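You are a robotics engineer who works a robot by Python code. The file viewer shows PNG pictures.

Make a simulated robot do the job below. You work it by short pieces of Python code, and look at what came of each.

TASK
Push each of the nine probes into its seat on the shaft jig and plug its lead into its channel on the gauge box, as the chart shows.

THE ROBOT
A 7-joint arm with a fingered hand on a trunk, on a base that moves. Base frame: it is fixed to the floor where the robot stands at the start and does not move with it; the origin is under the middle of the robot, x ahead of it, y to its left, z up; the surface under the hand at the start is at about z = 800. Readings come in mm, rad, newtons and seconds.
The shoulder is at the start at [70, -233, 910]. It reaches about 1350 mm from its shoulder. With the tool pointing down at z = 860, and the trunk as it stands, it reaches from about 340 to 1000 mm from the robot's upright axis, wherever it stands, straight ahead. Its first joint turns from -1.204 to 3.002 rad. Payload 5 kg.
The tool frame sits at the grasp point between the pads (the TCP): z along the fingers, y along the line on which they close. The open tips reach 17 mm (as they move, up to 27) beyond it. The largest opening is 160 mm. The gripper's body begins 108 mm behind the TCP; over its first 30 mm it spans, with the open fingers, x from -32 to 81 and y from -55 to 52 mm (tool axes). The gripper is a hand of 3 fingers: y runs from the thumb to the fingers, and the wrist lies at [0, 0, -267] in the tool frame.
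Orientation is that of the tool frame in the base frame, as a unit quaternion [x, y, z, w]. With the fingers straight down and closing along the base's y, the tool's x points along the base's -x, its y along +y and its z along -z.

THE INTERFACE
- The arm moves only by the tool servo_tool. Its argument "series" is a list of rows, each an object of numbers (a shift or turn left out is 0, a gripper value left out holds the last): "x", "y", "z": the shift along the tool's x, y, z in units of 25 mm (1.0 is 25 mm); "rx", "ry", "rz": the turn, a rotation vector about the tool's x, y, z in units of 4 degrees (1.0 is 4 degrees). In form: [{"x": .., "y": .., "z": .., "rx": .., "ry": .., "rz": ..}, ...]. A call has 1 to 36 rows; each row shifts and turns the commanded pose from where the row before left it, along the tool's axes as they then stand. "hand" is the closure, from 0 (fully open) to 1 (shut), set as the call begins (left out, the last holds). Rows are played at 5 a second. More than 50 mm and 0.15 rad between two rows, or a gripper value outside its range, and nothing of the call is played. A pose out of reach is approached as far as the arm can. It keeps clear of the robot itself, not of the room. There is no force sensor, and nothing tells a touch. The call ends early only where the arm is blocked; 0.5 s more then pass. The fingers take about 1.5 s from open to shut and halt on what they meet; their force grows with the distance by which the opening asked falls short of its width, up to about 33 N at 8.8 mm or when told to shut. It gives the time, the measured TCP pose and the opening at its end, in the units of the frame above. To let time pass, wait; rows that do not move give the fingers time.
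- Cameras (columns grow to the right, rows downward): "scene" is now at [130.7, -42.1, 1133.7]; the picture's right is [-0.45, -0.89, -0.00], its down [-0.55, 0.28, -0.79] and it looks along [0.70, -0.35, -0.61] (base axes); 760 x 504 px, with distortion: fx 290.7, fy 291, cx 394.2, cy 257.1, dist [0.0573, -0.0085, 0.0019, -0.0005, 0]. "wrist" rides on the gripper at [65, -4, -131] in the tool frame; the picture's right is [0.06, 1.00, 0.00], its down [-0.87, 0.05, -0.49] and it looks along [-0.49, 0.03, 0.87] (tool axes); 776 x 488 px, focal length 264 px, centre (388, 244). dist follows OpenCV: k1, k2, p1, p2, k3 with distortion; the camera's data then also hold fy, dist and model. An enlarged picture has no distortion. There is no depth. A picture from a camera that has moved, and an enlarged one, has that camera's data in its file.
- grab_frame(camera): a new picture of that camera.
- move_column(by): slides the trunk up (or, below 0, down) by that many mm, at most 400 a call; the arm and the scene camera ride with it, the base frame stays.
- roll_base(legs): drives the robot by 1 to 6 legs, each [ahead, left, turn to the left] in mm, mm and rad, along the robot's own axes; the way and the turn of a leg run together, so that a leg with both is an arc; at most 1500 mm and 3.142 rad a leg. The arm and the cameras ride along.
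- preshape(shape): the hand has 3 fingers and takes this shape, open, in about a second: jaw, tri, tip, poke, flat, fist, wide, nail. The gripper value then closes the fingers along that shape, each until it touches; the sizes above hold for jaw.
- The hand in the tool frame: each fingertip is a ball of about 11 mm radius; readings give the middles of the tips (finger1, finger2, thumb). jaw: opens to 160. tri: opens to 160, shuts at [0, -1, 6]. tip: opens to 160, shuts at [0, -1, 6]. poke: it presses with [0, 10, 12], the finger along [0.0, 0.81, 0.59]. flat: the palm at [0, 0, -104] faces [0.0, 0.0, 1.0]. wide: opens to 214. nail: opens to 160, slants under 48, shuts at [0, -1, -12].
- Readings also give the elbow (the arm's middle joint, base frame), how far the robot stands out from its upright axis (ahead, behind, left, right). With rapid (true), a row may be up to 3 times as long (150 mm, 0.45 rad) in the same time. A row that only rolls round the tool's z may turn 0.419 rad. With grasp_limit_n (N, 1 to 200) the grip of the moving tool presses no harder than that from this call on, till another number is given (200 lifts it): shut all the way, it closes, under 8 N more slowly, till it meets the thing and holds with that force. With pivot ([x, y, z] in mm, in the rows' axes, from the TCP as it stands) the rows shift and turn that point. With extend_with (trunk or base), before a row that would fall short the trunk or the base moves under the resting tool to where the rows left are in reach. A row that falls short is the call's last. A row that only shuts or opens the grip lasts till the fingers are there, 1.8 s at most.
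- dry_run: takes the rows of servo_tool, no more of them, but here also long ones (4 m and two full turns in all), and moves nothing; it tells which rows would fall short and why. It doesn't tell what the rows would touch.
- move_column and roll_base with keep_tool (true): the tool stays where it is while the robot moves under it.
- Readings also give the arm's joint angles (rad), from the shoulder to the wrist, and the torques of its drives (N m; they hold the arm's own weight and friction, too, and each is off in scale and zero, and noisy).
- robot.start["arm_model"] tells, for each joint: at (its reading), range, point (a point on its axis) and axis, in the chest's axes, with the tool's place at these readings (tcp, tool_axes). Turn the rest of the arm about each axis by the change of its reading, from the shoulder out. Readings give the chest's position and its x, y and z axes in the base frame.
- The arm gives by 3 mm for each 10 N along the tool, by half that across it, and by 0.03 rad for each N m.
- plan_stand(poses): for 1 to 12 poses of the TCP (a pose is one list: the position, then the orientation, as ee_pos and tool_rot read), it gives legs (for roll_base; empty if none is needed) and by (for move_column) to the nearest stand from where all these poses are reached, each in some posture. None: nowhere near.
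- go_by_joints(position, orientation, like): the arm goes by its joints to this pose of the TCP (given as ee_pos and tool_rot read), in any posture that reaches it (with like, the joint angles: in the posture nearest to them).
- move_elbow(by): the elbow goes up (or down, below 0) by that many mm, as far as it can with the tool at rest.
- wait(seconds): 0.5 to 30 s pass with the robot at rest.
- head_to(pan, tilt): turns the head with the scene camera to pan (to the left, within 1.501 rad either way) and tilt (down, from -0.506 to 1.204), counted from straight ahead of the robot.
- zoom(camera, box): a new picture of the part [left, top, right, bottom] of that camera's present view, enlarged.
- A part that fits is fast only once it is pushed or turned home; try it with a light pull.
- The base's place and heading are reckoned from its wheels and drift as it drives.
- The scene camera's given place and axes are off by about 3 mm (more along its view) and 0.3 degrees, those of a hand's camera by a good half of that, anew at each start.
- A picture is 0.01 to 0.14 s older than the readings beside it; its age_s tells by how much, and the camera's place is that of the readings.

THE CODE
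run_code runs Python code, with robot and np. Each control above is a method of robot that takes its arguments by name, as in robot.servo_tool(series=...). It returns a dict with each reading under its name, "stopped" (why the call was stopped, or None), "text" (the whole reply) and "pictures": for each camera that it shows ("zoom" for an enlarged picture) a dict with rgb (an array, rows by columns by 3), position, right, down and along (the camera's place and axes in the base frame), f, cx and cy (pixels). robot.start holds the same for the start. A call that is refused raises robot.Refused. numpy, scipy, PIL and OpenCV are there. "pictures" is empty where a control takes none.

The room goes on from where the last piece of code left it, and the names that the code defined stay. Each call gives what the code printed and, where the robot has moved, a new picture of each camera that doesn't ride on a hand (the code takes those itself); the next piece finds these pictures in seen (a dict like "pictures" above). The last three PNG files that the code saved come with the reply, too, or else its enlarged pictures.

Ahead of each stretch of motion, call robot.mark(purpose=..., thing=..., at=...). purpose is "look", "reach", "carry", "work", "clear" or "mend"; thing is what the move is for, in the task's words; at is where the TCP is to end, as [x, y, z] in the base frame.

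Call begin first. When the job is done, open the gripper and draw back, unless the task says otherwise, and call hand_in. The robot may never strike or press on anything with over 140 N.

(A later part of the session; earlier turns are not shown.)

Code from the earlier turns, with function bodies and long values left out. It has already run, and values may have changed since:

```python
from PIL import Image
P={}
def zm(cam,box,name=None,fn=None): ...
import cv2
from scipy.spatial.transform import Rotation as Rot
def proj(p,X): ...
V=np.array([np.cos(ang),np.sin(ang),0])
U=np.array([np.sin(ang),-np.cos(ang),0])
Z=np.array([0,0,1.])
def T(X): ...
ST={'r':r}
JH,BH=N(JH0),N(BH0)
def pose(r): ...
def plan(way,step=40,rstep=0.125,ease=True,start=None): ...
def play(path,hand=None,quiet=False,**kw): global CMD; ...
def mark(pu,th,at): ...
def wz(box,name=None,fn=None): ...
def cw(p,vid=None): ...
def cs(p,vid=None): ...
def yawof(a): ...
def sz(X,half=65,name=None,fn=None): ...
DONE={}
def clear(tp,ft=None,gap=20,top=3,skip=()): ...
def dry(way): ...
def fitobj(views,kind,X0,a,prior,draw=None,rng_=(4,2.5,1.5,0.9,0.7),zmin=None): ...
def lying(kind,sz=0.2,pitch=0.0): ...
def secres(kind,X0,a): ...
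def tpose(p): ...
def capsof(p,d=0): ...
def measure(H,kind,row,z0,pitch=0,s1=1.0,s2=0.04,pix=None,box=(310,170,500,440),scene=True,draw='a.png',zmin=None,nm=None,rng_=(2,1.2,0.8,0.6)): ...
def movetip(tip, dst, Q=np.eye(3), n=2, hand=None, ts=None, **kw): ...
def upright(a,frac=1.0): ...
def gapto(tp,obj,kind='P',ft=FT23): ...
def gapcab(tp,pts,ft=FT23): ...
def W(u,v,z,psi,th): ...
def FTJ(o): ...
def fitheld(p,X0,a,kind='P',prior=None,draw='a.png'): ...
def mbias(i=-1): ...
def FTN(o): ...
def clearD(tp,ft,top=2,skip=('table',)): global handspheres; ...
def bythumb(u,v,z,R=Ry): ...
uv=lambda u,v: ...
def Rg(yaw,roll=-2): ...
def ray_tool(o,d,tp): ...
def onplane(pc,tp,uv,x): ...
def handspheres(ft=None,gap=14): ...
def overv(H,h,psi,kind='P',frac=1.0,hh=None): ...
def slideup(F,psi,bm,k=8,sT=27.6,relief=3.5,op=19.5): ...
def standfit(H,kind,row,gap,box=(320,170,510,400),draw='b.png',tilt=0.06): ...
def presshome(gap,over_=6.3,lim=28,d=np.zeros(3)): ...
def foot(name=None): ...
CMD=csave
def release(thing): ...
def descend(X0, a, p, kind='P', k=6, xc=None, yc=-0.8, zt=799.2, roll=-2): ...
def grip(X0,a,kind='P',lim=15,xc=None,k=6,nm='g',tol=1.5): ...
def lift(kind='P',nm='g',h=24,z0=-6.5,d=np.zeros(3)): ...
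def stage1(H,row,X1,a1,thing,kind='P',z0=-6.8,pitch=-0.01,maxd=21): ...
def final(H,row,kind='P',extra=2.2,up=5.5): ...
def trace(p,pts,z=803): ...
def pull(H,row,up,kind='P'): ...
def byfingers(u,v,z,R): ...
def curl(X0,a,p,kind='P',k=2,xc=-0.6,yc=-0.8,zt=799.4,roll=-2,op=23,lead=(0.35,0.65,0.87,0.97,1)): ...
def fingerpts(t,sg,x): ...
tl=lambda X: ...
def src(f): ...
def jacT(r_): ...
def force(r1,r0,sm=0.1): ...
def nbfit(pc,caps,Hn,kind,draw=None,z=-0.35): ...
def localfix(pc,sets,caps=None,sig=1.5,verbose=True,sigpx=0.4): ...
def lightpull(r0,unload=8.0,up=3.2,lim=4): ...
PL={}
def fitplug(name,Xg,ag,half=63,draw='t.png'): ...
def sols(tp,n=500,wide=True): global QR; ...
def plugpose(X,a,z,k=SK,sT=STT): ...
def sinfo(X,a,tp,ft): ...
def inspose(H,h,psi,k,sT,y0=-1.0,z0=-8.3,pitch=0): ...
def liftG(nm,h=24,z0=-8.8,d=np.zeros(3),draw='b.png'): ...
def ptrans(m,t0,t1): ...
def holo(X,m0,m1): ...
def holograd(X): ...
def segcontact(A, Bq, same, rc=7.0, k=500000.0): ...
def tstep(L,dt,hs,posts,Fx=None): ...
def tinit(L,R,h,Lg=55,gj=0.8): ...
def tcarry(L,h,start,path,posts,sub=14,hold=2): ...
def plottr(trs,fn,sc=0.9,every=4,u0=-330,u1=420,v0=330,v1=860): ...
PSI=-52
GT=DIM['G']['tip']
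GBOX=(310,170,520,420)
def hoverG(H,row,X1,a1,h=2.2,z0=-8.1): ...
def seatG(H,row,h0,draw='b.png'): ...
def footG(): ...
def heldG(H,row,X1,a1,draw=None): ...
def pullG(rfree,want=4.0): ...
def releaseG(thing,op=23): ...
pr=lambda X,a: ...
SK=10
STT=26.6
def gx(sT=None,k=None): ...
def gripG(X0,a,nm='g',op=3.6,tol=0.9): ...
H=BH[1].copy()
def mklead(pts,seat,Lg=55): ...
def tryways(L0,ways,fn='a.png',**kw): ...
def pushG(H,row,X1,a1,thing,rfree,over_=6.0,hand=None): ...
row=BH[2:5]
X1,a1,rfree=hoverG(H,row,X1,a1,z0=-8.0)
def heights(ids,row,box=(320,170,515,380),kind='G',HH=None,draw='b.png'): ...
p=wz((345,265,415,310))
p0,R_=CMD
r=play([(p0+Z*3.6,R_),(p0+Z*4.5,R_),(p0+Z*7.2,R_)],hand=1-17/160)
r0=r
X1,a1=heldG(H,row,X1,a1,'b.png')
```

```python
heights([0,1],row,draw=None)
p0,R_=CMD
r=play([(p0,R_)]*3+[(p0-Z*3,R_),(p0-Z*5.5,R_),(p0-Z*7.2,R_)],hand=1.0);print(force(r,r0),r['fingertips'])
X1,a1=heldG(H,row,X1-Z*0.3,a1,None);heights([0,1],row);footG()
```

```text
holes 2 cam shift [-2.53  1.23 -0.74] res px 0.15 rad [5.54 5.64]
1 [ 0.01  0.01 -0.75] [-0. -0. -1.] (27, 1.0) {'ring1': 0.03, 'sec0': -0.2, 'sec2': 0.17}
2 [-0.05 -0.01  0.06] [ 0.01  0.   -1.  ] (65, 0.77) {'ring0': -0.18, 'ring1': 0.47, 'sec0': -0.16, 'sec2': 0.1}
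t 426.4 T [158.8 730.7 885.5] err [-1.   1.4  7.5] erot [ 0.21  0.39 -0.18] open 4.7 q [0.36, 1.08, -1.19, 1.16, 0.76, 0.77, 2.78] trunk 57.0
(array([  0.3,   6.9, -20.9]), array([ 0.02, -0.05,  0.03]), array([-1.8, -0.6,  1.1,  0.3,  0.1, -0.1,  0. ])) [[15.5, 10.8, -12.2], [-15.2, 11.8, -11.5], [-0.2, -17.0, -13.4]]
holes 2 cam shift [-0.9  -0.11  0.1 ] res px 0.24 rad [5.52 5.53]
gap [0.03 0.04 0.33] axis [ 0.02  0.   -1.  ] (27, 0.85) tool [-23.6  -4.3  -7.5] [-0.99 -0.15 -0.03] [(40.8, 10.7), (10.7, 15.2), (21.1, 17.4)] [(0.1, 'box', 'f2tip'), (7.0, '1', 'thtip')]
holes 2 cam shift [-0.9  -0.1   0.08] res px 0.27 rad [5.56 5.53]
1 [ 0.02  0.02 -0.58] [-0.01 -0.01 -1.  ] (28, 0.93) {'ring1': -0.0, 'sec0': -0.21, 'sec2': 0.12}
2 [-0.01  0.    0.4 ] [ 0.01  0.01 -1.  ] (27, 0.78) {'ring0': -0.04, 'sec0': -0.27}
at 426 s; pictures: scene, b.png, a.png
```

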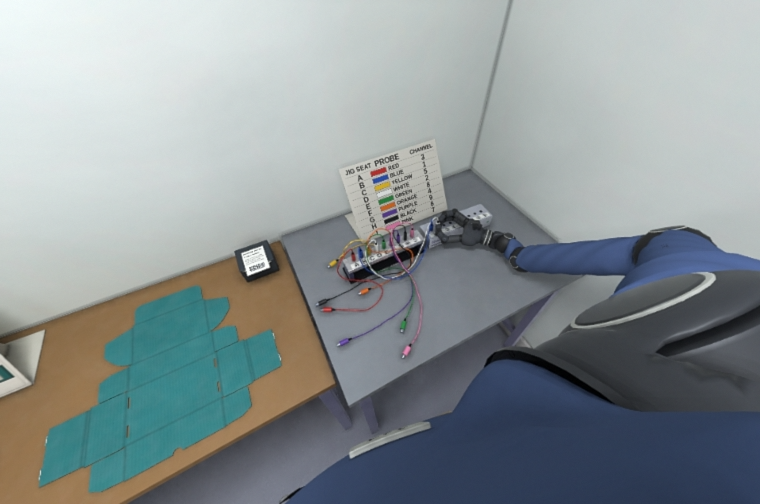

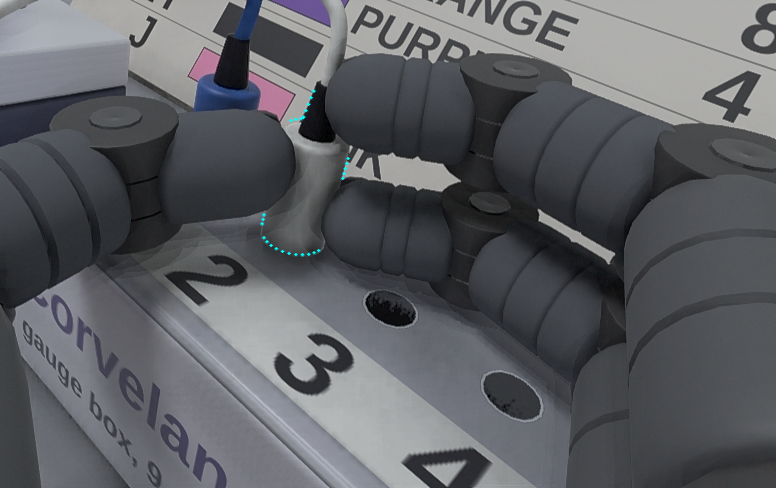

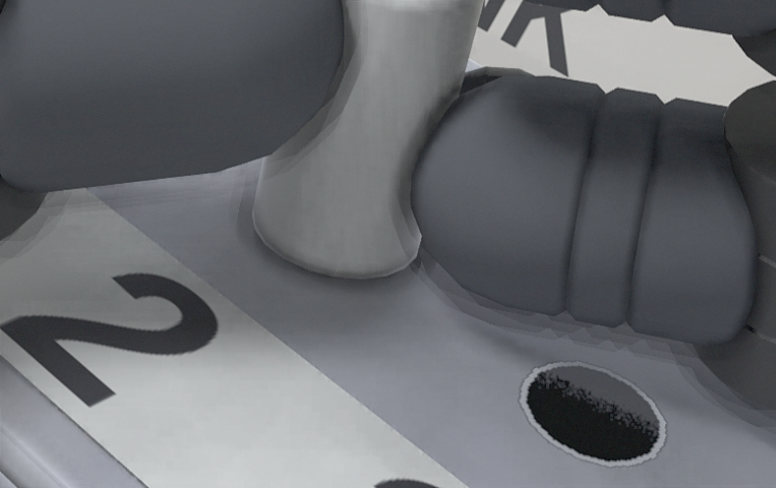

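```python
f=pullG(r0,3.0);X1,a1=heldG(H,row,X1,a1)
if X1[2]-H[2]<0.7:
    DONE['2']=(H.copy(),'G');r=releaseG('plug of the white lead')
def twoview(ids,row,box=(300,170,480,330),draw='b.png'):
    p=wz(box);pc,dw=localfix(cw(p),[(row,5.65)],capsof(p),sig=1.5);caps=capsof(p,dw);sp=sz(BH[ids[-1]]+Z*10,63);sl,ds=localfix(cs(sp,'s2'),[(row,5.5)],caps,sig=0.7)
    for i in ids:
        Hh=BH[i];pr=lambda X,a:np.r_[(X-Hh)[:2]/0.6,a[:2]/0.03]
        for nm_,vs in (('both',[(pc,caps),(sl,caps)]),('scene',[(sl,caps)])):
            if nm_=='scene': pr=lambda X,a:np.r_[(X-Hh)[:2]/0.1,a[:2]/0.01]
            X_,a_,q=fitobj(vs,'G',Hh-Z*0.2,-Z,pr,draw if nm_=='both' else None,rng_=(2,1.2,0.8,0.6),zmin=Hh[2]-1.2);print(i+1,nm_,T(X_-Hh).round(2),T(a_).round(3),q,secres('G',X_,a_))
    return p,sp
p,sp=twoview([0,1],BH[2:9])
uv_=proj(cs(sp,'s2'),BH[1]+Z*12)[0].astype(int);Image.fromarray(cv2.resize(sp['rgb'][uv_[1]-70:uv_[1]+70,uv_[0]-110:uv_[0]+90],(1200,840),interpolation=cv2.INTER_CUBIC)).save('a.png')
```

```text
t 427.1 T [158.8 729.7 884.1] err [-0.9  0.5 -4.1] erot [-0.3   0.47 -0.19] open 4.0 q [0.35, 1.1, -1.19, 1.18, 0.75, 0.75, 2.78] trunk 57.0
pull [0.4 1.4 5.4]
holes 2 cam shift [-1.45  2.01  0.6 ] res px 0.24 rad [5.49 5.5 ]
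gap [0.02 0.04 0.3 ] axis [ 0.03  0.01 -1.  ] (25, 0.8) tool [-24.2  -4.   -7.3] [-0.99 -0.14 -0.02] [(40.4, 9.8), (11.0, 15.1), (21.9, 17.4)] [(0.6, 'box', 'f2tip'), (6.8, '1', 'thtip')]
t 428.5 T [183.1 700.  908.9] err [-0.1  0.7  0.7] erot [ 0.    0.27 -0.18] open 23.6 q [0.3, 1.16, -1.16, 1.24, 0.78, 0.76, 2.8] trunk 57.0
holes 2 cam shift [-1.72 -0.58 -0.01] res px 0.24 rad [5.65 5.68]
holes 3 cam shift [0.07 0.08 0.05] res px 0.27 rad [5.44 5.5  5.44]
1 both [-0.01  0.33 -0.68] [ 0.01 -0.01 -1.  ] (92, 0.66) {'ring1': 0.08, 'sec2': 0.17}
1 scene [-0.04  0.03 -0.26] [ 0.01 -0.01 -1.  ] (71, 0.46) {'ring0': -0.11, 'ring1': 0.6, 'sec0': -0.21, 'sec2': -0.47}
2 both [-0.33  0.54 -0.69] [ 0.03 -0.04 -1.  ] (141, 0.77) {'ring0': 0.45, 'ring1': -0.12, 'sec0': -0.09, 'sec2': 0.16}
2 scene [-0.03  0.03 -3.7 ] [ 0.01 -0.01 -1.  ] (58, 0.53) {'ring1': -0.21, 'sec0': -0.16, 'sec2': 0.08}
at 428 s; pictures: scene, b.png, a.png
```

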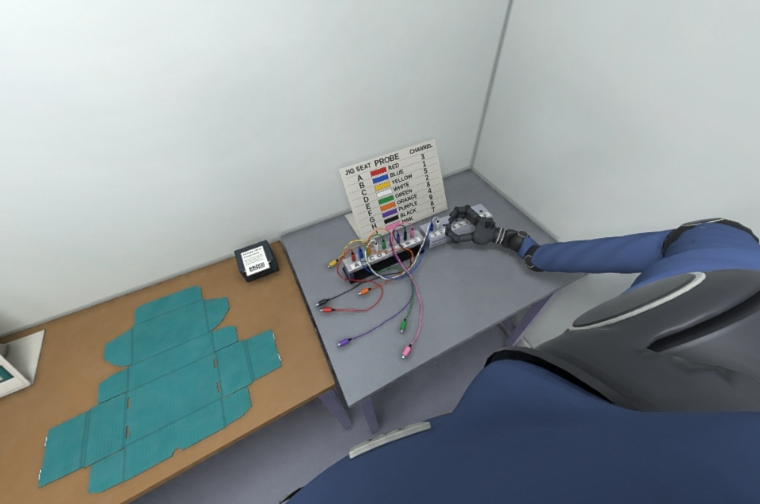

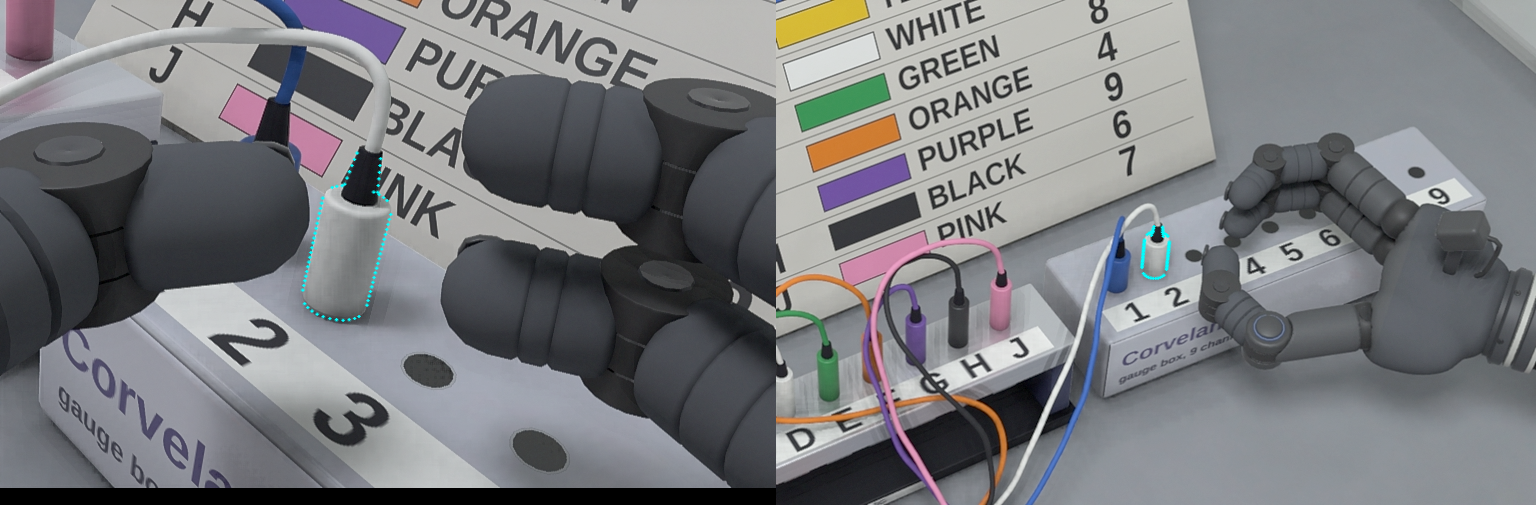

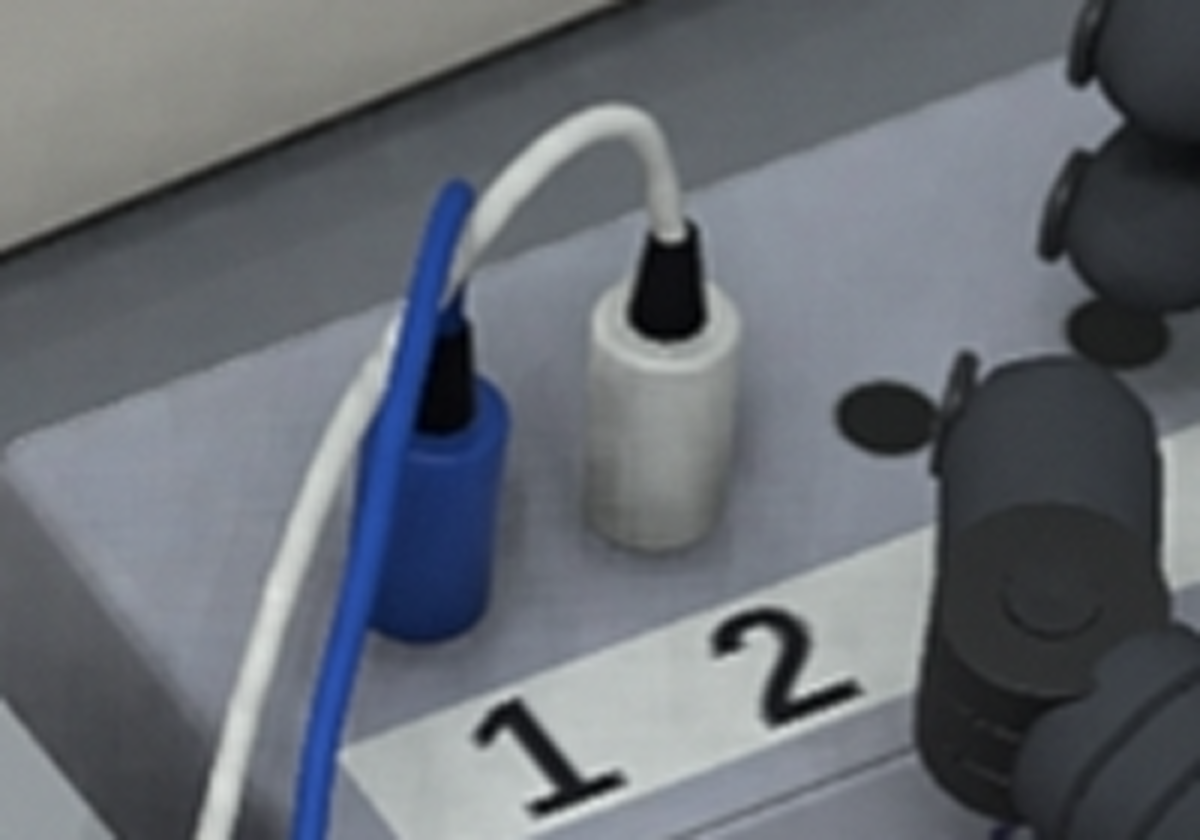

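```python
_=fitplug('black',*PL['black']);_=fitplug('orange',*PL['orange']);_=fitplug('red',*PL['red'],draw='a.png')
def plugpose(X,a,z,k=None,sT=None):
    k=SK if k is None else k;sT=STT if sT is None else sT
    R=Rg(yawof(a)+k);A=X-a*sT;pos=A-R@np.array([0,0.2,0]);pos[2]=z;return pos,R
STT=25.8;SK=9
Xg,ag=PL['red'];g=plugpose(Xg,ag,798.8);hv=plugpose(Xg,ag,830)
Xb,ab=PL['black'];cab=[T(Xb-ab*41)[:2],T(Xb-ab*80)[:2]]
for o in (23,20): print(o,gapto(g,PL['black'],'G',FTN(o)),gapto(g,PL['red'],'G',FTN(o)),gapcab(g,cab,FTN(o)),clear(g,FTN(o)))
pa=zm('scene',[305,225,425,315],'all5','b.png')
```

```text
black centre [-354.6  659.   808.3] yaw -177.3 (94, 0.46) {'ring0': -0.13, 'ring1': 0.28, 'ring2': 0.03, 'sec0': 0.43, 'sec1': -0.33, 'sec2': 0.01}
orange centre [-209.   628.9  808.3] yaw 179.5 (90, 0.5) {'ring0': -0.52, 'ring1': 0.21, 'ring2': -0.32, 'sec0': -0.36, 'sec1': -0.13, 'sec2': -0.04}
red centre [-349.3  623.9  808.3] yaw 150.9 (92, 0.55) {'ring0': -0.2, 'ring1': 0.43, 'ring2': 0.19, 'sec0': -0.32, 'sec1': -0.15, 'sec2': 0.07}
23 (-4.5, 'thd') (4.1, 'thtip') (2.1, 'thd') [(0.6, 'table', 'f1tip'), (63.8, 'jig', 'thk2'), (99.7, 'A', 'thk2')]
20 (-4.4, 'thd') (2.6, 'thtip') (2.1, 'thd') [(0.5, 'table', 'f1tip'), (64.2, 'jig', 'thk2'), (100.3, 'A', 'thk2')]
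at 428 s; pictures: t.png, a.png, b.png
```

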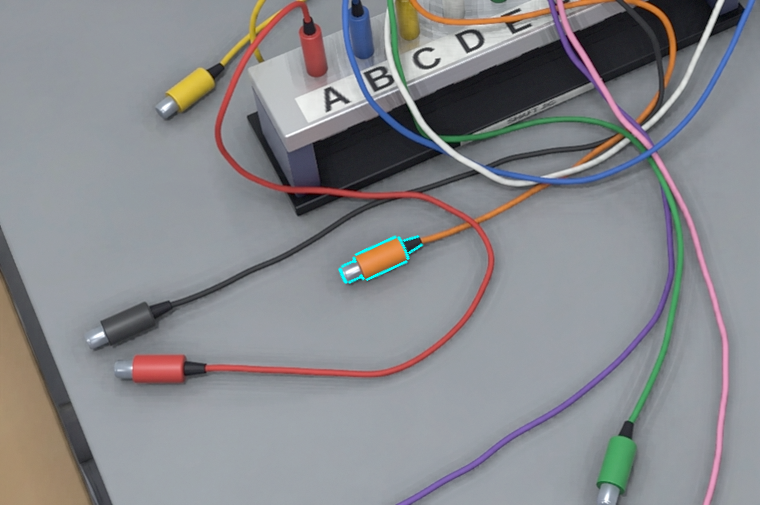

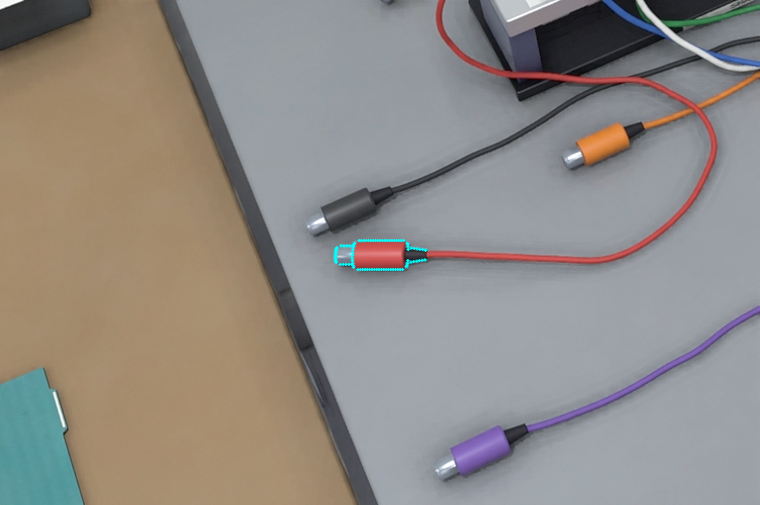

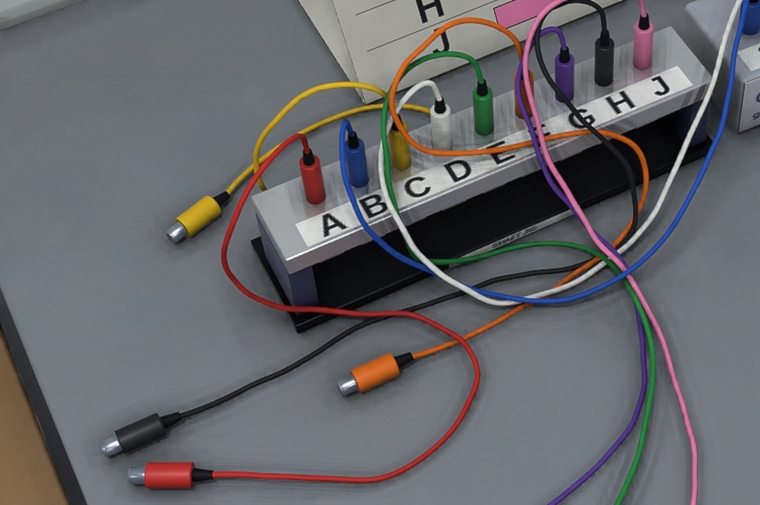

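```python
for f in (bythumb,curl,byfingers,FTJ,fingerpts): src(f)
for k in (9,4,0,-4):
    for sT in (25.8,30,34):
        g_=plugpose(Xg,ag,798.8,k,sT);print(k,sT,gapto(g_,PL['black'],'G',FTN(22)),gapto(g_,PL['red'],'G',FTN(22)),gapcab(g_,cab,FTN(22)))
for dy in (4,8,12,16):
    g_=plugpose(Xg,ag,798.8);g_=(g_[0]+g_[1][:,1]*dy,g_[1]);print(dy,gapto(g_,PL['black'],'G',FTN(22)))
```

```text
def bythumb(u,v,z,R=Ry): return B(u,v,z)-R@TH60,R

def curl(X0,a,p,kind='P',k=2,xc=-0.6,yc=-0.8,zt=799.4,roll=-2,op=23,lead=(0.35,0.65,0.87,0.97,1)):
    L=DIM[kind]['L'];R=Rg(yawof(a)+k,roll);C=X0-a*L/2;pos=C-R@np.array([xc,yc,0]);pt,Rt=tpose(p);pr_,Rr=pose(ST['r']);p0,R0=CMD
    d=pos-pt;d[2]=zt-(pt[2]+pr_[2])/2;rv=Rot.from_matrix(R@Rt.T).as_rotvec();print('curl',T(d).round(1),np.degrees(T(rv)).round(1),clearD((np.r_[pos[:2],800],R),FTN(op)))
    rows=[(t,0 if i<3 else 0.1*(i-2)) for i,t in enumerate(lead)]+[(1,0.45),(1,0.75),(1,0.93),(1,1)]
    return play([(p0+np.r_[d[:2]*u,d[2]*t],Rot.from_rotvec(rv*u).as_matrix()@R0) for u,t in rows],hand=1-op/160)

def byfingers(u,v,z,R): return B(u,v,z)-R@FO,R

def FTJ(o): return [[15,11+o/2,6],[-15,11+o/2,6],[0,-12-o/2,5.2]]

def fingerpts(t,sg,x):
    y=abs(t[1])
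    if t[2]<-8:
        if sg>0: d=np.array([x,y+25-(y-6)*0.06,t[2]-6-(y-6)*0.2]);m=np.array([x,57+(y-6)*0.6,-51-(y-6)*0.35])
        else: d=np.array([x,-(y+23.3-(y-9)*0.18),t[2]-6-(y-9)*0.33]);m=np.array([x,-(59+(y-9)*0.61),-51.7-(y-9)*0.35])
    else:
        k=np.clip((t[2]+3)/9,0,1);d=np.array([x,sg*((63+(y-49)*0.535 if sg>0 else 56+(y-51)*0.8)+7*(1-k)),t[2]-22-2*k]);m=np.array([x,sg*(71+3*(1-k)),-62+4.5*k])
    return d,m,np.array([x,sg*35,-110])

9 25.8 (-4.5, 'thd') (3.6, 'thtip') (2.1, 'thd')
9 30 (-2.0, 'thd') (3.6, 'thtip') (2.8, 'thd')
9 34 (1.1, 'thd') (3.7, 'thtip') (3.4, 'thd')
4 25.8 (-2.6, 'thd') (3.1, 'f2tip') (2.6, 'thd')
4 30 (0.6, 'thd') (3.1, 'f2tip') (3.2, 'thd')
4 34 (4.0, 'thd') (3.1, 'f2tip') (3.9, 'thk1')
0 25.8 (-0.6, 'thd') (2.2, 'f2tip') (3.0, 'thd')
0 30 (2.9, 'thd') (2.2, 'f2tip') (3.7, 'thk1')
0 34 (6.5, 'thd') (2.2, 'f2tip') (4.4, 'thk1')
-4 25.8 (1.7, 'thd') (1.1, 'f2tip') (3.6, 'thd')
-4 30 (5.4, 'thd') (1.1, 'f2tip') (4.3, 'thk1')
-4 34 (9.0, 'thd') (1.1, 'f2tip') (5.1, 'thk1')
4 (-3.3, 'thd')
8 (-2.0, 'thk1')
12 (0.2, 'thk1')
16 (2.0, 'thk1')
at 428 s; pictures: none, as the robot has not moved
```

```python
def plugpose2(X,a,z,k,sT,y0):
    R=Rg(yawof(a)+k);pos=X-a*sT-R@np.array([0,y0,0]);pos[2]=z;return pos,R
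g=plugpose2(Xg,ag,799.5,-3,27.5,-1.5);hv=plugpose2(Xg,ag,832,-3,27.5,-1.5)
print(gapto(g,PL['black'],'G',FTN(24)),gapto(g,PL['red'],'G',FTN(24)),gapcab(g,cab,FTN(24)),yawof(ag)-3)
way=[W(185,645,940,-38,72),W(70,545,975,15,32),W(-130,520,965,85,8),W(-300,580,910,135,0),hv]
path=plan(way,rstep=0.14);print(len(path),dry(path));print(min(clear(x,FTN(24),top=1)[0] for x in path[2:-3]))
def cabgap(path,pts,ft=None):
    return [gapcab(x,pts,ft or FTN(24))[0] for x in path]
redarch=[(-200,722,927),(-225,715,950),(-262,700,900),(-268,690,830),(-240,680,812)];pinkarch=[(40,720,927),(10,705,965),(-35,680,930),(-35,650,860),(-30,610,812)];bluearch=[(132,724,901),(115,705,935),(75,665,880),(30,620,820)]
print(min(cabgap(path,redarch)),min(cabgap(path,pinkarch)),min(cabgap(path,bluearch)))
mark('reach','plug of the red lead',g[0])
r=play(path)
p=wz((290,150,520,350),'hov');Xg,ag=fitheld(p,Xg,ag,'G')
```

```text
(3.0, 'thd') (3.3, 'thtip') (4.9, 'thd') 147.94450700746805
32 every row is in reach
fingertips at the last pose, as now bent (base frame): [[674.0, 117.0, 848.0], [697.0, 136.0, 848.0], [714.0, 90.0, 847.0]]
(49.9, 'box', 'f2tip')
26.5 95.4 55.1
t 435.9 T [-341.6  620.1  834.3] err [-2.4  3.5  2.3] erot [ 0.07  0.57 -0.24] open 23.5 q [1.38, 0.48, -1.97, 1.79, -1.11, -0.23, 0.26] trunk 57.0
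centre in tool [-10.33   0.24  26.11] [-1.    0.06  0.01] tcp [-341.   620.   834.2] (87, 0.93) {'ring0': -0.1, 'ring1': 0.15, 'ring2': 0.06, 'sec0': -0.01, 'sec1': -0.22, 'sec2': -0.26}
at 436 s; pictures: scene, a.png
```

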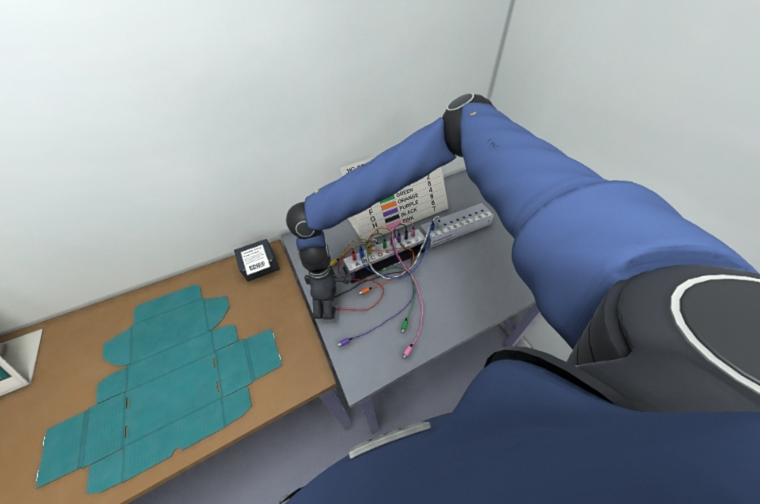

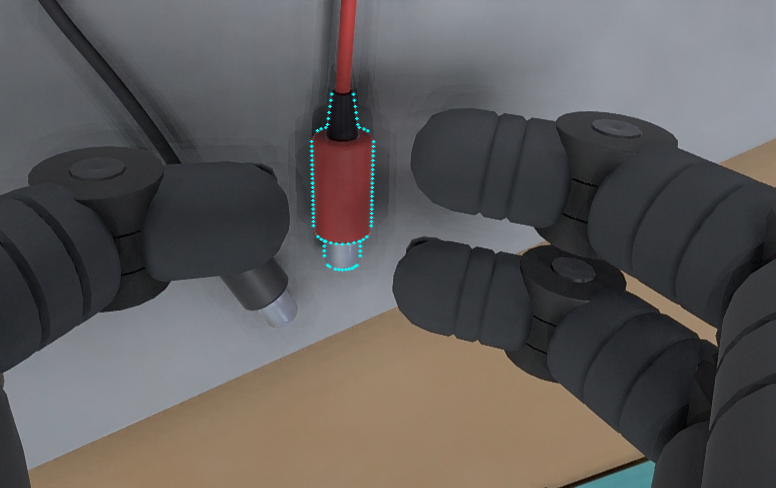

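```python
def godown(p,tg,zt,extra=(),hand=None,prof=((0.3,0.5),(0.65,0.9),(0.9,1),(1,1))):
    pt,Rt=tpose(p);pr_,Rr=pose(ST['r']);p0,Rc=CMD;d=tg[0]-pt;d[2]=zt-(pt[2]+pr_[2])/2;rv=Rot.from_matrix(tg[1]@Rt.T).as_rotvec();print('down',T(d).round(1),np.degrees(T(rv)).round(1))
    path=[(p0+np.r_[d[:2]*u,d[2]*t],Rot.from_rotvec(rv*u).as_matrix()@Rc) for t,u in prof]
    path+=[(path[-1][0]+e,path[-1][1]) for e in extra];return play(path,hand=hand)
g=plugpose2(Xg,ag,799.5,-3,27.3,-1.0);yv=g[1][:,1]*[1,1,0]
r=godown(p,g,800.3,extra=[yv*3.5,yv*7,yv*10.5])
p=wz((310,150,500,340),'rda');pt,Rt=tpose(p);C=Xg-ag*14.4;C=C+Rt[:,1]*(-5.5-(C-pt)@Rt[:,1]);a0=Rt@np.array([-1,-0.05,0])
Xg,ag=fitheld(p,C+a0*14.4,a0,'G');print(sinfo(Xg,ag,tpose(p),r['fingertips']),yawof(ag))
```

```text
down [  1.1  -2.5 -34. ] [-0.2 -0.6  0.2]
t 437.7 T [-345.5  608.7  800.5] err [-1.9  3.6  2.5] erot [-0.01  0.77 -0.39] open 23.6 q [1.34, 0.46, -1.98, 1.76, -1.09, -0.26, 0.25] trunk 57.0
centre in tool [-13.1   -3.64  -8.24] [-1.    0.02  0.  ] tcp [-346.7  608.7  800.1] (80, 0.95) {'ring0': -0.1, 'ring1': 0.21, 'ring2': -0.01, 'sec0': -0.01, 'sec2': -0.12}
[(42.1, 26.8), (11.6, 25.7), (27.8, 19.3)] 148.83661991100814
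at 438 s; pictures: scene, a.png
```

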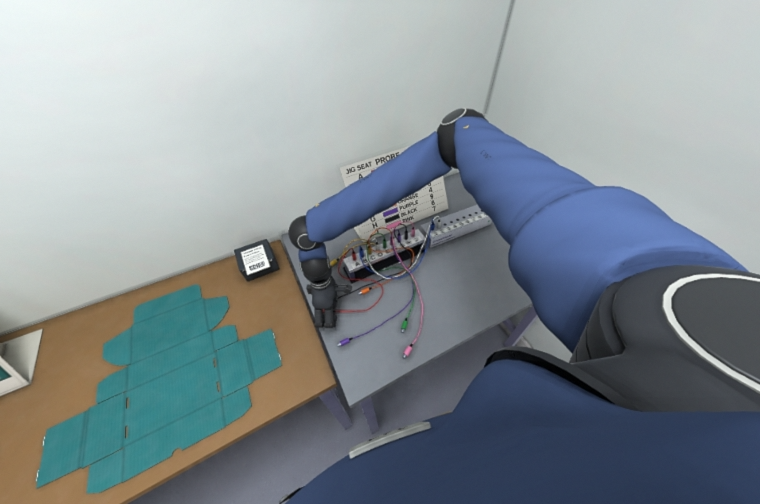

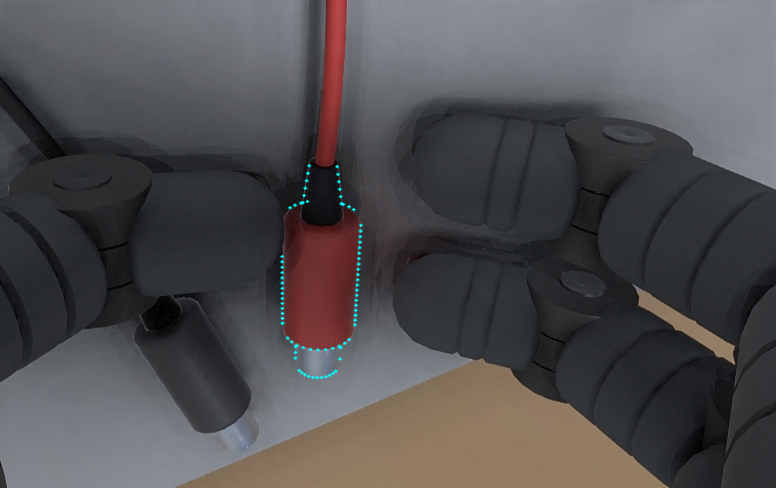

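```python
Xb,ab,q=fitobj([(cw(p),capsof(p))],'G',*PL['black'],lying('G'),'b.png');print(T(Xb-ab*14.4),yawof(ab),q);PL['black']=(Xb,ab)
for k in (9,7):
  for dy in (0,3,6,9):
    g=plugpose2(Xg+yv*dy,ag,798.8,k,25.8,-1.0);print(k,dy,gapto(g,PL['black'],'G',FTN(23)),gapto(g,PL['black'],'G',FTN(8)))
print(gapto(tpose(p),PL['black'],'G',r['fingertips']))
```

```text
[-354.78  654.51  808.28] 171.2539471809881 (44, 0.75)
9 0 (-5.5, 'thd') (-5.9, 'thk1')
9 3 (-4.7, 'thd') (-4.8, 'thk1')
9 6 (-3.9, 'thd') (-4.5, 'thk1')
9 9 (-4.1, 'thk1') (-4.0, 'thk1')
7 0 (-5.4, 'thd') (-5.8, 'thk1')
7 3 (-4.6, 'thd') (-4.6, 'thk1')
7 6 (-3.7, 'thk1') (-3.3, 'thk1')
7 9 (-2.9, 'thd') (-3.0, 'thk1')
(-0.8, 'thd')
at 438 s; pictures: b.png
```

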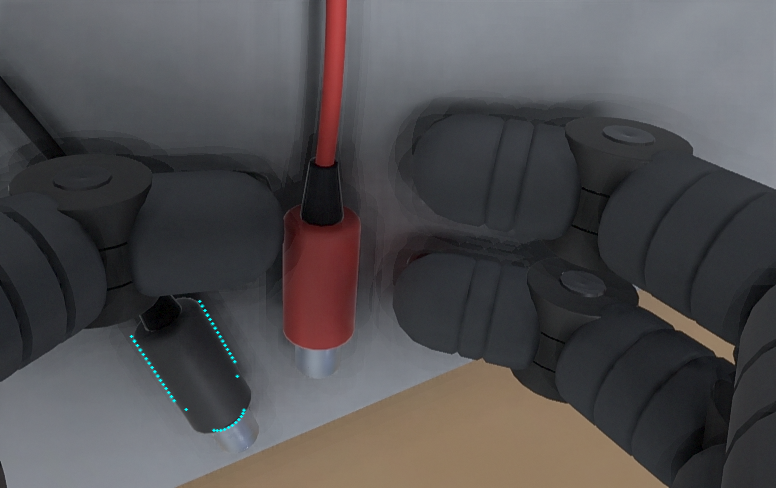

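```python
g=plugpose2(Xg,ag,798.8,2,26.4,-2.6);print(gapto(g,PL['black'],'G',FTN(23)))
pt,Rt=tpose(p);p0,R_=CMD;d=g[0]-pt;d[2]=-1.0;rv=Z*(Rot.from_matrix(g[1]@Rt.T).as_rotvec()@Z);rA=ST['r'];Rn=Rot.from_rotvec(rv).as_matrix()@R_
r=play([(p0+d*0.7,Rot.from_rotvec(rv*0.7).as_matrix()@R_),(p0+d,Rn),(p0+d,Rn)],hand=1-4.2/160,grasp_limit_n=200);print(T(d).round(1),r['fingertips'],force(r,rA)[0])
p=wz((310,150,500,340),'rdb');pt,Rt=tpose(p);a0=Rt@np.array([-1,-0.08,0]);C=Xg-ag*14.4;C=C+Rt[:,1]*(-1.3-(C-pt)@Rt[:,1])
Xg,ag=fitheld(p,C+a0*14.4,a0,'G');print(sinfo(Xg,ag,tpose(p),r['fingertips']),yawof(ag))
```

```text
(-4.2, 'thd')
t 438.9 T [-346.9  610.4  799.2] err [-3.3  3.4  2.2] erot [ 0.3   0.63 -0.28] open 9.0 q [1.34, 0.46, -1.98, 1.75, -1.09, -0.26, 0.2] trunk 57.0
[ 0.1  1.8 -1. ] [[15.5, 11.9, -12.8], [-14.9, 13.7, -11.8], [-0.8, -15.5, -14.6]] [-0.  0.  0.]
centre in tool [-12.61  -1.07  -8.72] [-0.99 -0.11 -0.  ] tcp [-345.3  611.2  799.6] (51, 0.98) {'ring0': 0.01, 'ring1': 0.19, 'ring2': -0.13, 'sec0': -0.05, 'sec1': 0.07}
[(43.8, 10.6), (13.8, 15.2), (24.5, 16.8)] 144.4256988101421
at 439 s; pictures: scene, a.png
```

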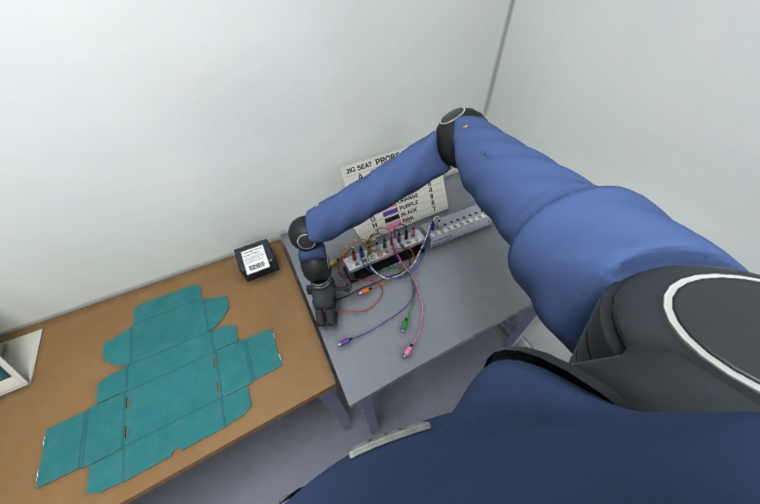

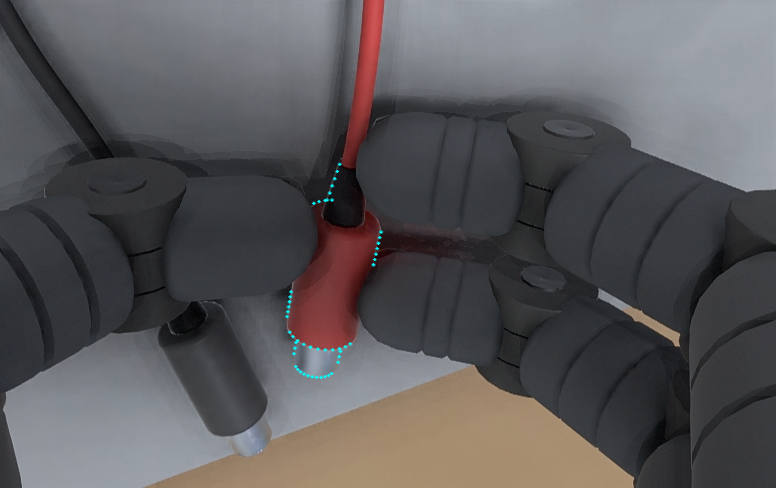

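```python
mark('carry','plug of the red lead to channel 3',BH[2]+Z*45)
Xg,ag=liftG('rd',z0=-8.0,d=-V*4+U*3)
rp=trace(P['all5'],[(320,312),(400,313),(450,332),(478,375),(463,420),(420,465),(370,481),(290,478),(215,475)]);print(rp.round().tolist())
```

```text
t 440.1 T [-341.4  607.6  823.9] err [-0.8  4.6  2.9] erot [ 0.3   0.63 -0.28] open 5.9 q [1.37, 0.47, -1.98, 1.79, -1.11, -0.26, 0.22] trunk 57.0
[[15.1, 11.5, -11.3], [-15.0, 14.8, -11.1], [-0.1, -17.3, -13.3]]
centre in tool [-12.28  -1.03  -7.75] [-0.99 -0.11  0.  ] (53, 0.89) {'ring0': -0.1, 'ring1': 0.57, 'ring2': 0.03, 'sec0': -0.19, 'sec1': 0.02} px [332.1 270.9]
[(43.0, 10.1), (13.4, 16.4), (24.8, 18.3)]
[[-220.0, 691.0, 803.0], [-175.0, 665.0, 803.0], [-153.0, 636.0, 803.0], [-152.0, 598.0, 803.0], [-175.0, 573.0, 803.0], [-213.0, 558.0, 803.0], [-244.0, 563.0, 803.0], [-286.0, 589.0, 803.0], [-326.0, 613.0, 803.0]]
at 440 s; pictures: scene, b.png
```

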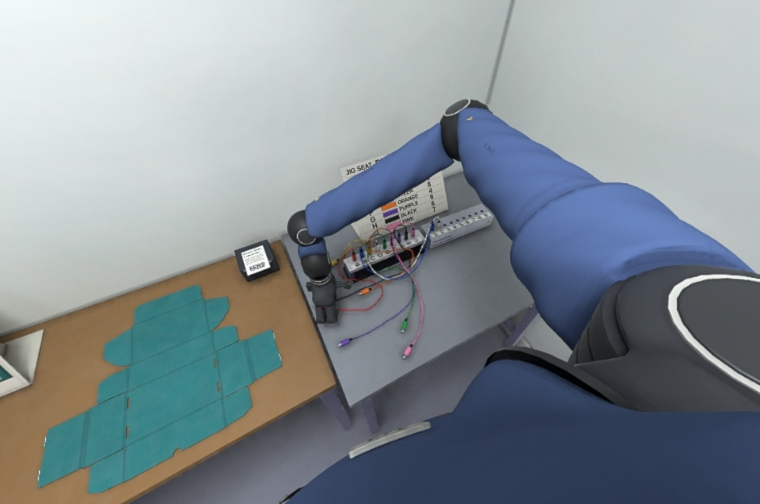

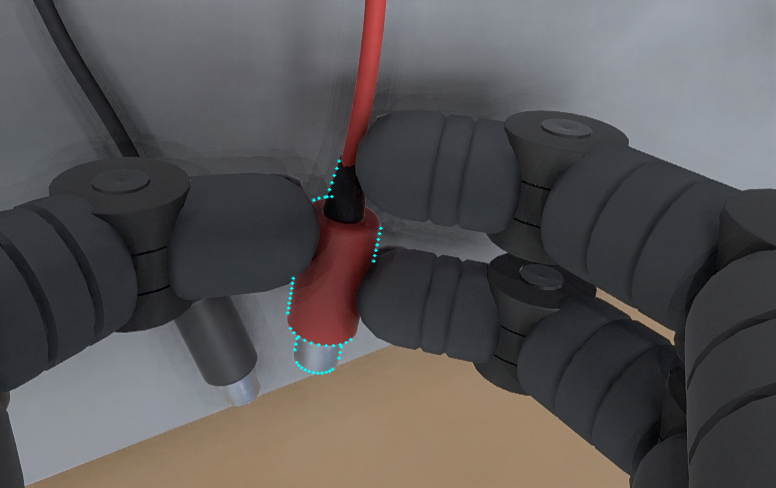

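```python
H=BH[2].copy()
arch=[(-200,722,927),(-208,720,945),(-240,712,935),(-262,700,880),(-252,684,825),(-215,672,806)]
Lr=mklead(arch+[tuple(x) for x in rp[1:]],0)
BIAS=U*2.3-V*1.0
def finG(H,psi): 
    a_=overv(H,40,psi,'G');b_=overv(H,9.5,psi,'G');return [(a_[0]+BIAS,a_[1]),(b_[0]+BIAS,b_[1])]
fin=finG(H,PSI)
ways={'a':[W(-315,575,900,140,0),W(-180,510,985,95,5),W(20,510,1000,40,22),W(150,600,1000,-12,50),W(186,705,970,-46,82)]+fin,
'b':[W(-310,585,900,138,0),W(-170,560,1000,90,8),W(10,590,1030,35,26),W(130,655,1015,-15,55),W(184,716,970,-46,83)]+fin}
tryways(Lr,ways,every=4,u0=-370)
```

```text
len 540.0
a 32 twist 39.0 hand gap [51, 49, 46, 43, 39, 35, 31, 16, 16, 17, 2, 2] ten 10.3 (19.6, '2', 'thtip')
b 31 twist -30.0 hand gap [49, 47, 45, 42, 39, 35, 32, 22, 27, 34, 33, 31] ten 10.7 (19.7, '2', 'thtip')
at 440 s; pictures: a.png
```

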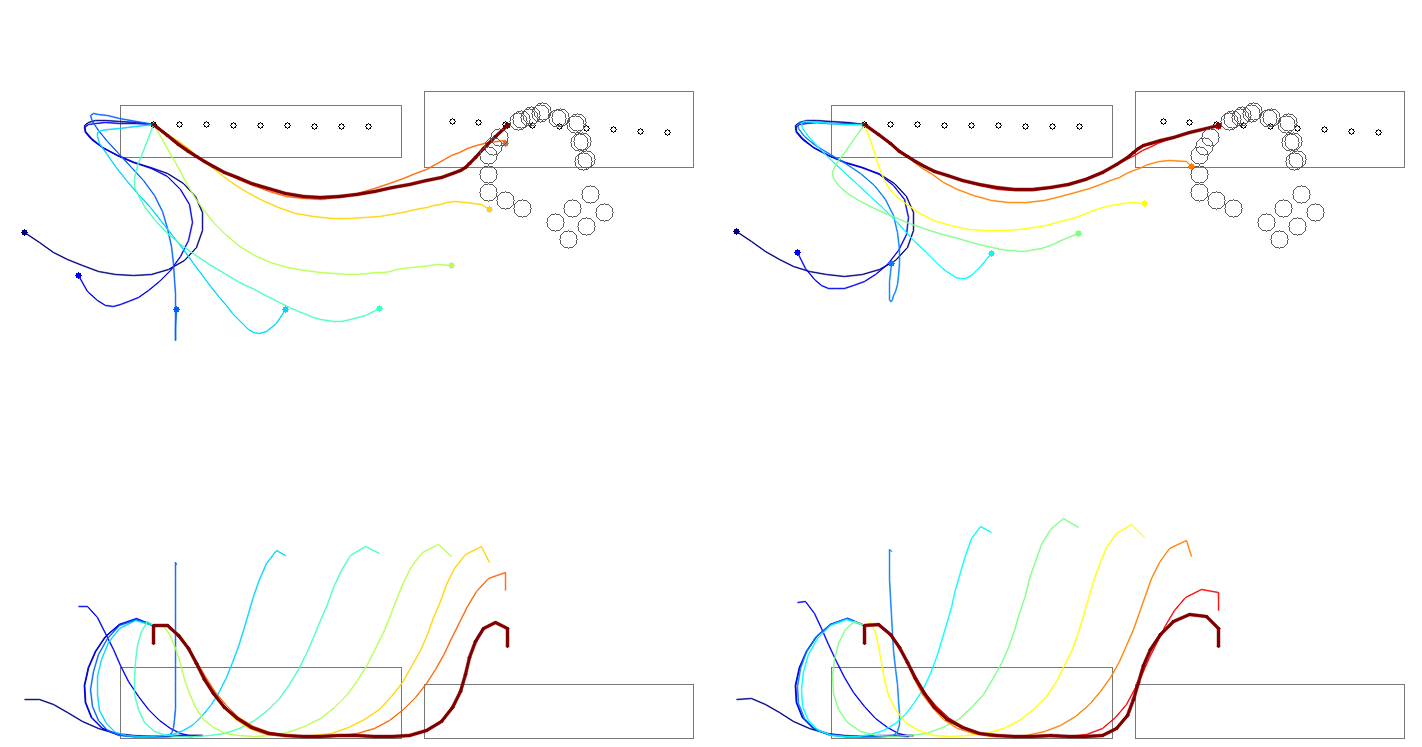

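```python
w_=[W(-310,585,900,138,0),W(-170,555,1000,90,8),W(10,580,1025,35,26),W(133,648,1012,-15,55),W(186,714,970,-46,83)]+fin
path=plan(w_,rstep=0.146);print(len(path),dry(path))
mark('carry','plug of the red lead to channel 3',w_[-1][0])
r=play(path);rfree=r
row=BH[2:6]
pa=zm('scene',[320,200,500,330],'all4','c.png')
X1,a1=measure(H,'G',row,-7.8,pitch=0.0,s2=0.08,box=GBOX)
print(sinfo(X1,a1,ST['tp'],r['fingertips']))
```

```text
31 every row is in reach
fingertips at the last pose, as now bent (base frame): [[614.0, -438.0, 923.0], [615.0, -443.0, 893.0], [604.0, -413.0, 905.0]]
t 448.9 T [189.2 727.3 904.7] err [-0.1  0.3 -2.3] erot [ 0.18  0.33 -0.08] open 5.6 q [0.41, 1.14, -1.27, 1.17, 0.81, 0.75, 2.91] trunk 57.0
holes 3 cam shift [-1.44  2.05  0.15] res px 0.26 rad [5.63 5.61 5.63]
holes 2 cam shift [ 0.17 -0.1   0.03] res px 0.1 rad [5.35 5.38]
(53, 0.74) tool [-25.83  -2.52  -7.29] [-0.99 -0.1   0.  ] tip-hole [ 0.22 -0.35  8.76] axis [-0.    0.01 -1.  ] {'ring0': -0.06, 'ring2': -0.14, 'sec0': -0.33, 'sec1': 0.04}
(94, 0.77) tool [-27.02  -2.55  -5.87] [-0.99 -0.1  -0.  ] tip-hole [-0.53  0.82  7.58] axis [ 0.  0. -1.] {'ring0': -0.14, 'ring2': -0.05, 'sec0': -0.18, 'sec1': 0.09}
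[(43.0, 11.8), (13.7, 16.9), (25.3, 18.9)]
at 449 s; pictures: scene, c.png, a.png
```

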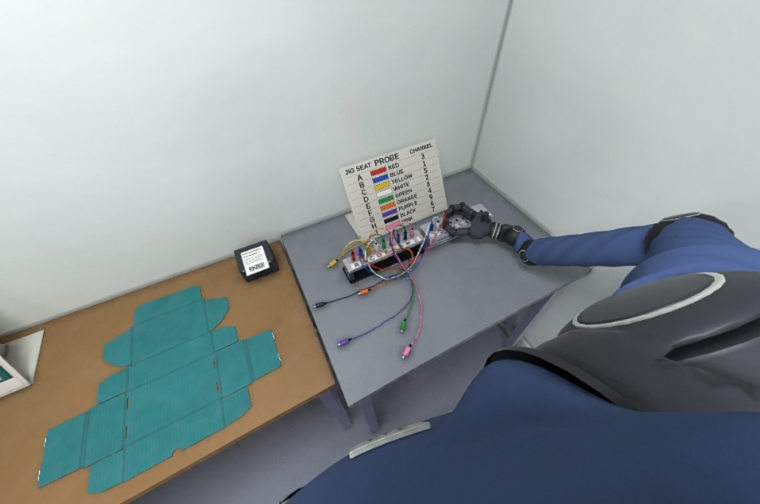

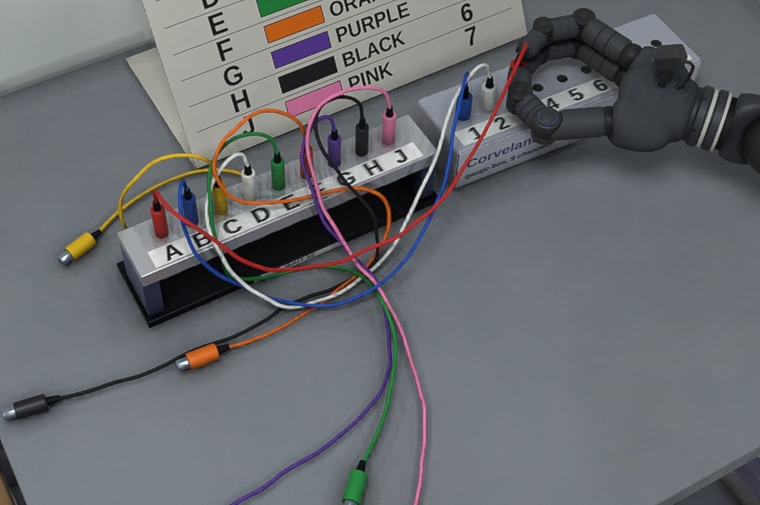

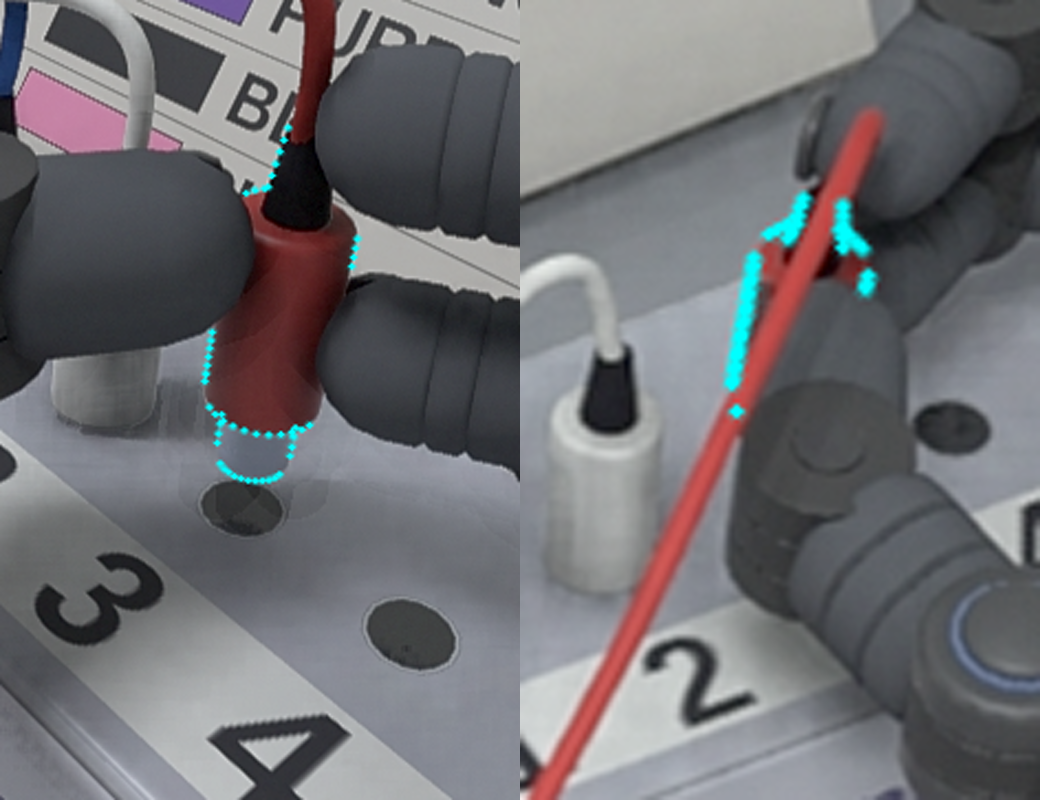

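```python
def measG(H,row,z0,s1=0.4,scene=False,draw='a.png'):
    X1,a1=measure(H,'G',row,z0,pitch=0.0,s1=s1,s2=0.03,box=GBOX,scene=scene,draw=None);print(sinfo(X1,a1,ST['tp'],ST['r']['fingertips']));return X1,a1
row=BH[3:6]
X1,a1=measG(H,row,-6.9)
tip=X1+a1*GT;r=movetip(tip,H+Z*2.0,upright(a1,0.7),n=2);rfree=r
X1,a1=measG(H,row,-6.9);footG()
```

```text
holes 2 cam shift [-1.47  2.21 -0.01] res px 0.15 rad [5.61 5.63]
(52, 0.83) tool [-26.24  -2.53  -6.81] [-0.99 -0.1   0.  ] tip-hole [-0.04  0.19  8.18] axis [-0.  0. -1.] {'ring0': -0.13, 'ring1': 0.36, 'ring2': -0.08, 'sec0': -0.25, 'sec1': 0.07}
[(42.2, 11.4), (13.0, 16.6), (24.5, 18.5)]
t 449.6 T [187.8 728.1 899.1] err [-1.6  1.2 -1.7] erot [ 0.38  0.38 -0.06] open 5.6 q [0.36, 1.12, -1.19, 1.16, 0.75, 0.78, 2.87] trunk 57.0
holes 2 cam shift [-1.64  0.5   0.1 ] res px 0.13 rad [5.56 5.58]
(53, 0.81) tool [-26.14  -2.47  -6.96] [-0.99 -0.1  -0.01] tip-hole [-0.59  0.18  2.79] axis [ 0.01 -0.   -1.  ] {'ring0': -0.11, 'ring1': 0.08, 'ring2': 0.09, 'sec0': -0.28, 'sec1': -0.09}
[(42.1, 11.5), (12.8, 16.6), (24.4, 18.5)]
at 450 s; pictures: scene, a.png
```

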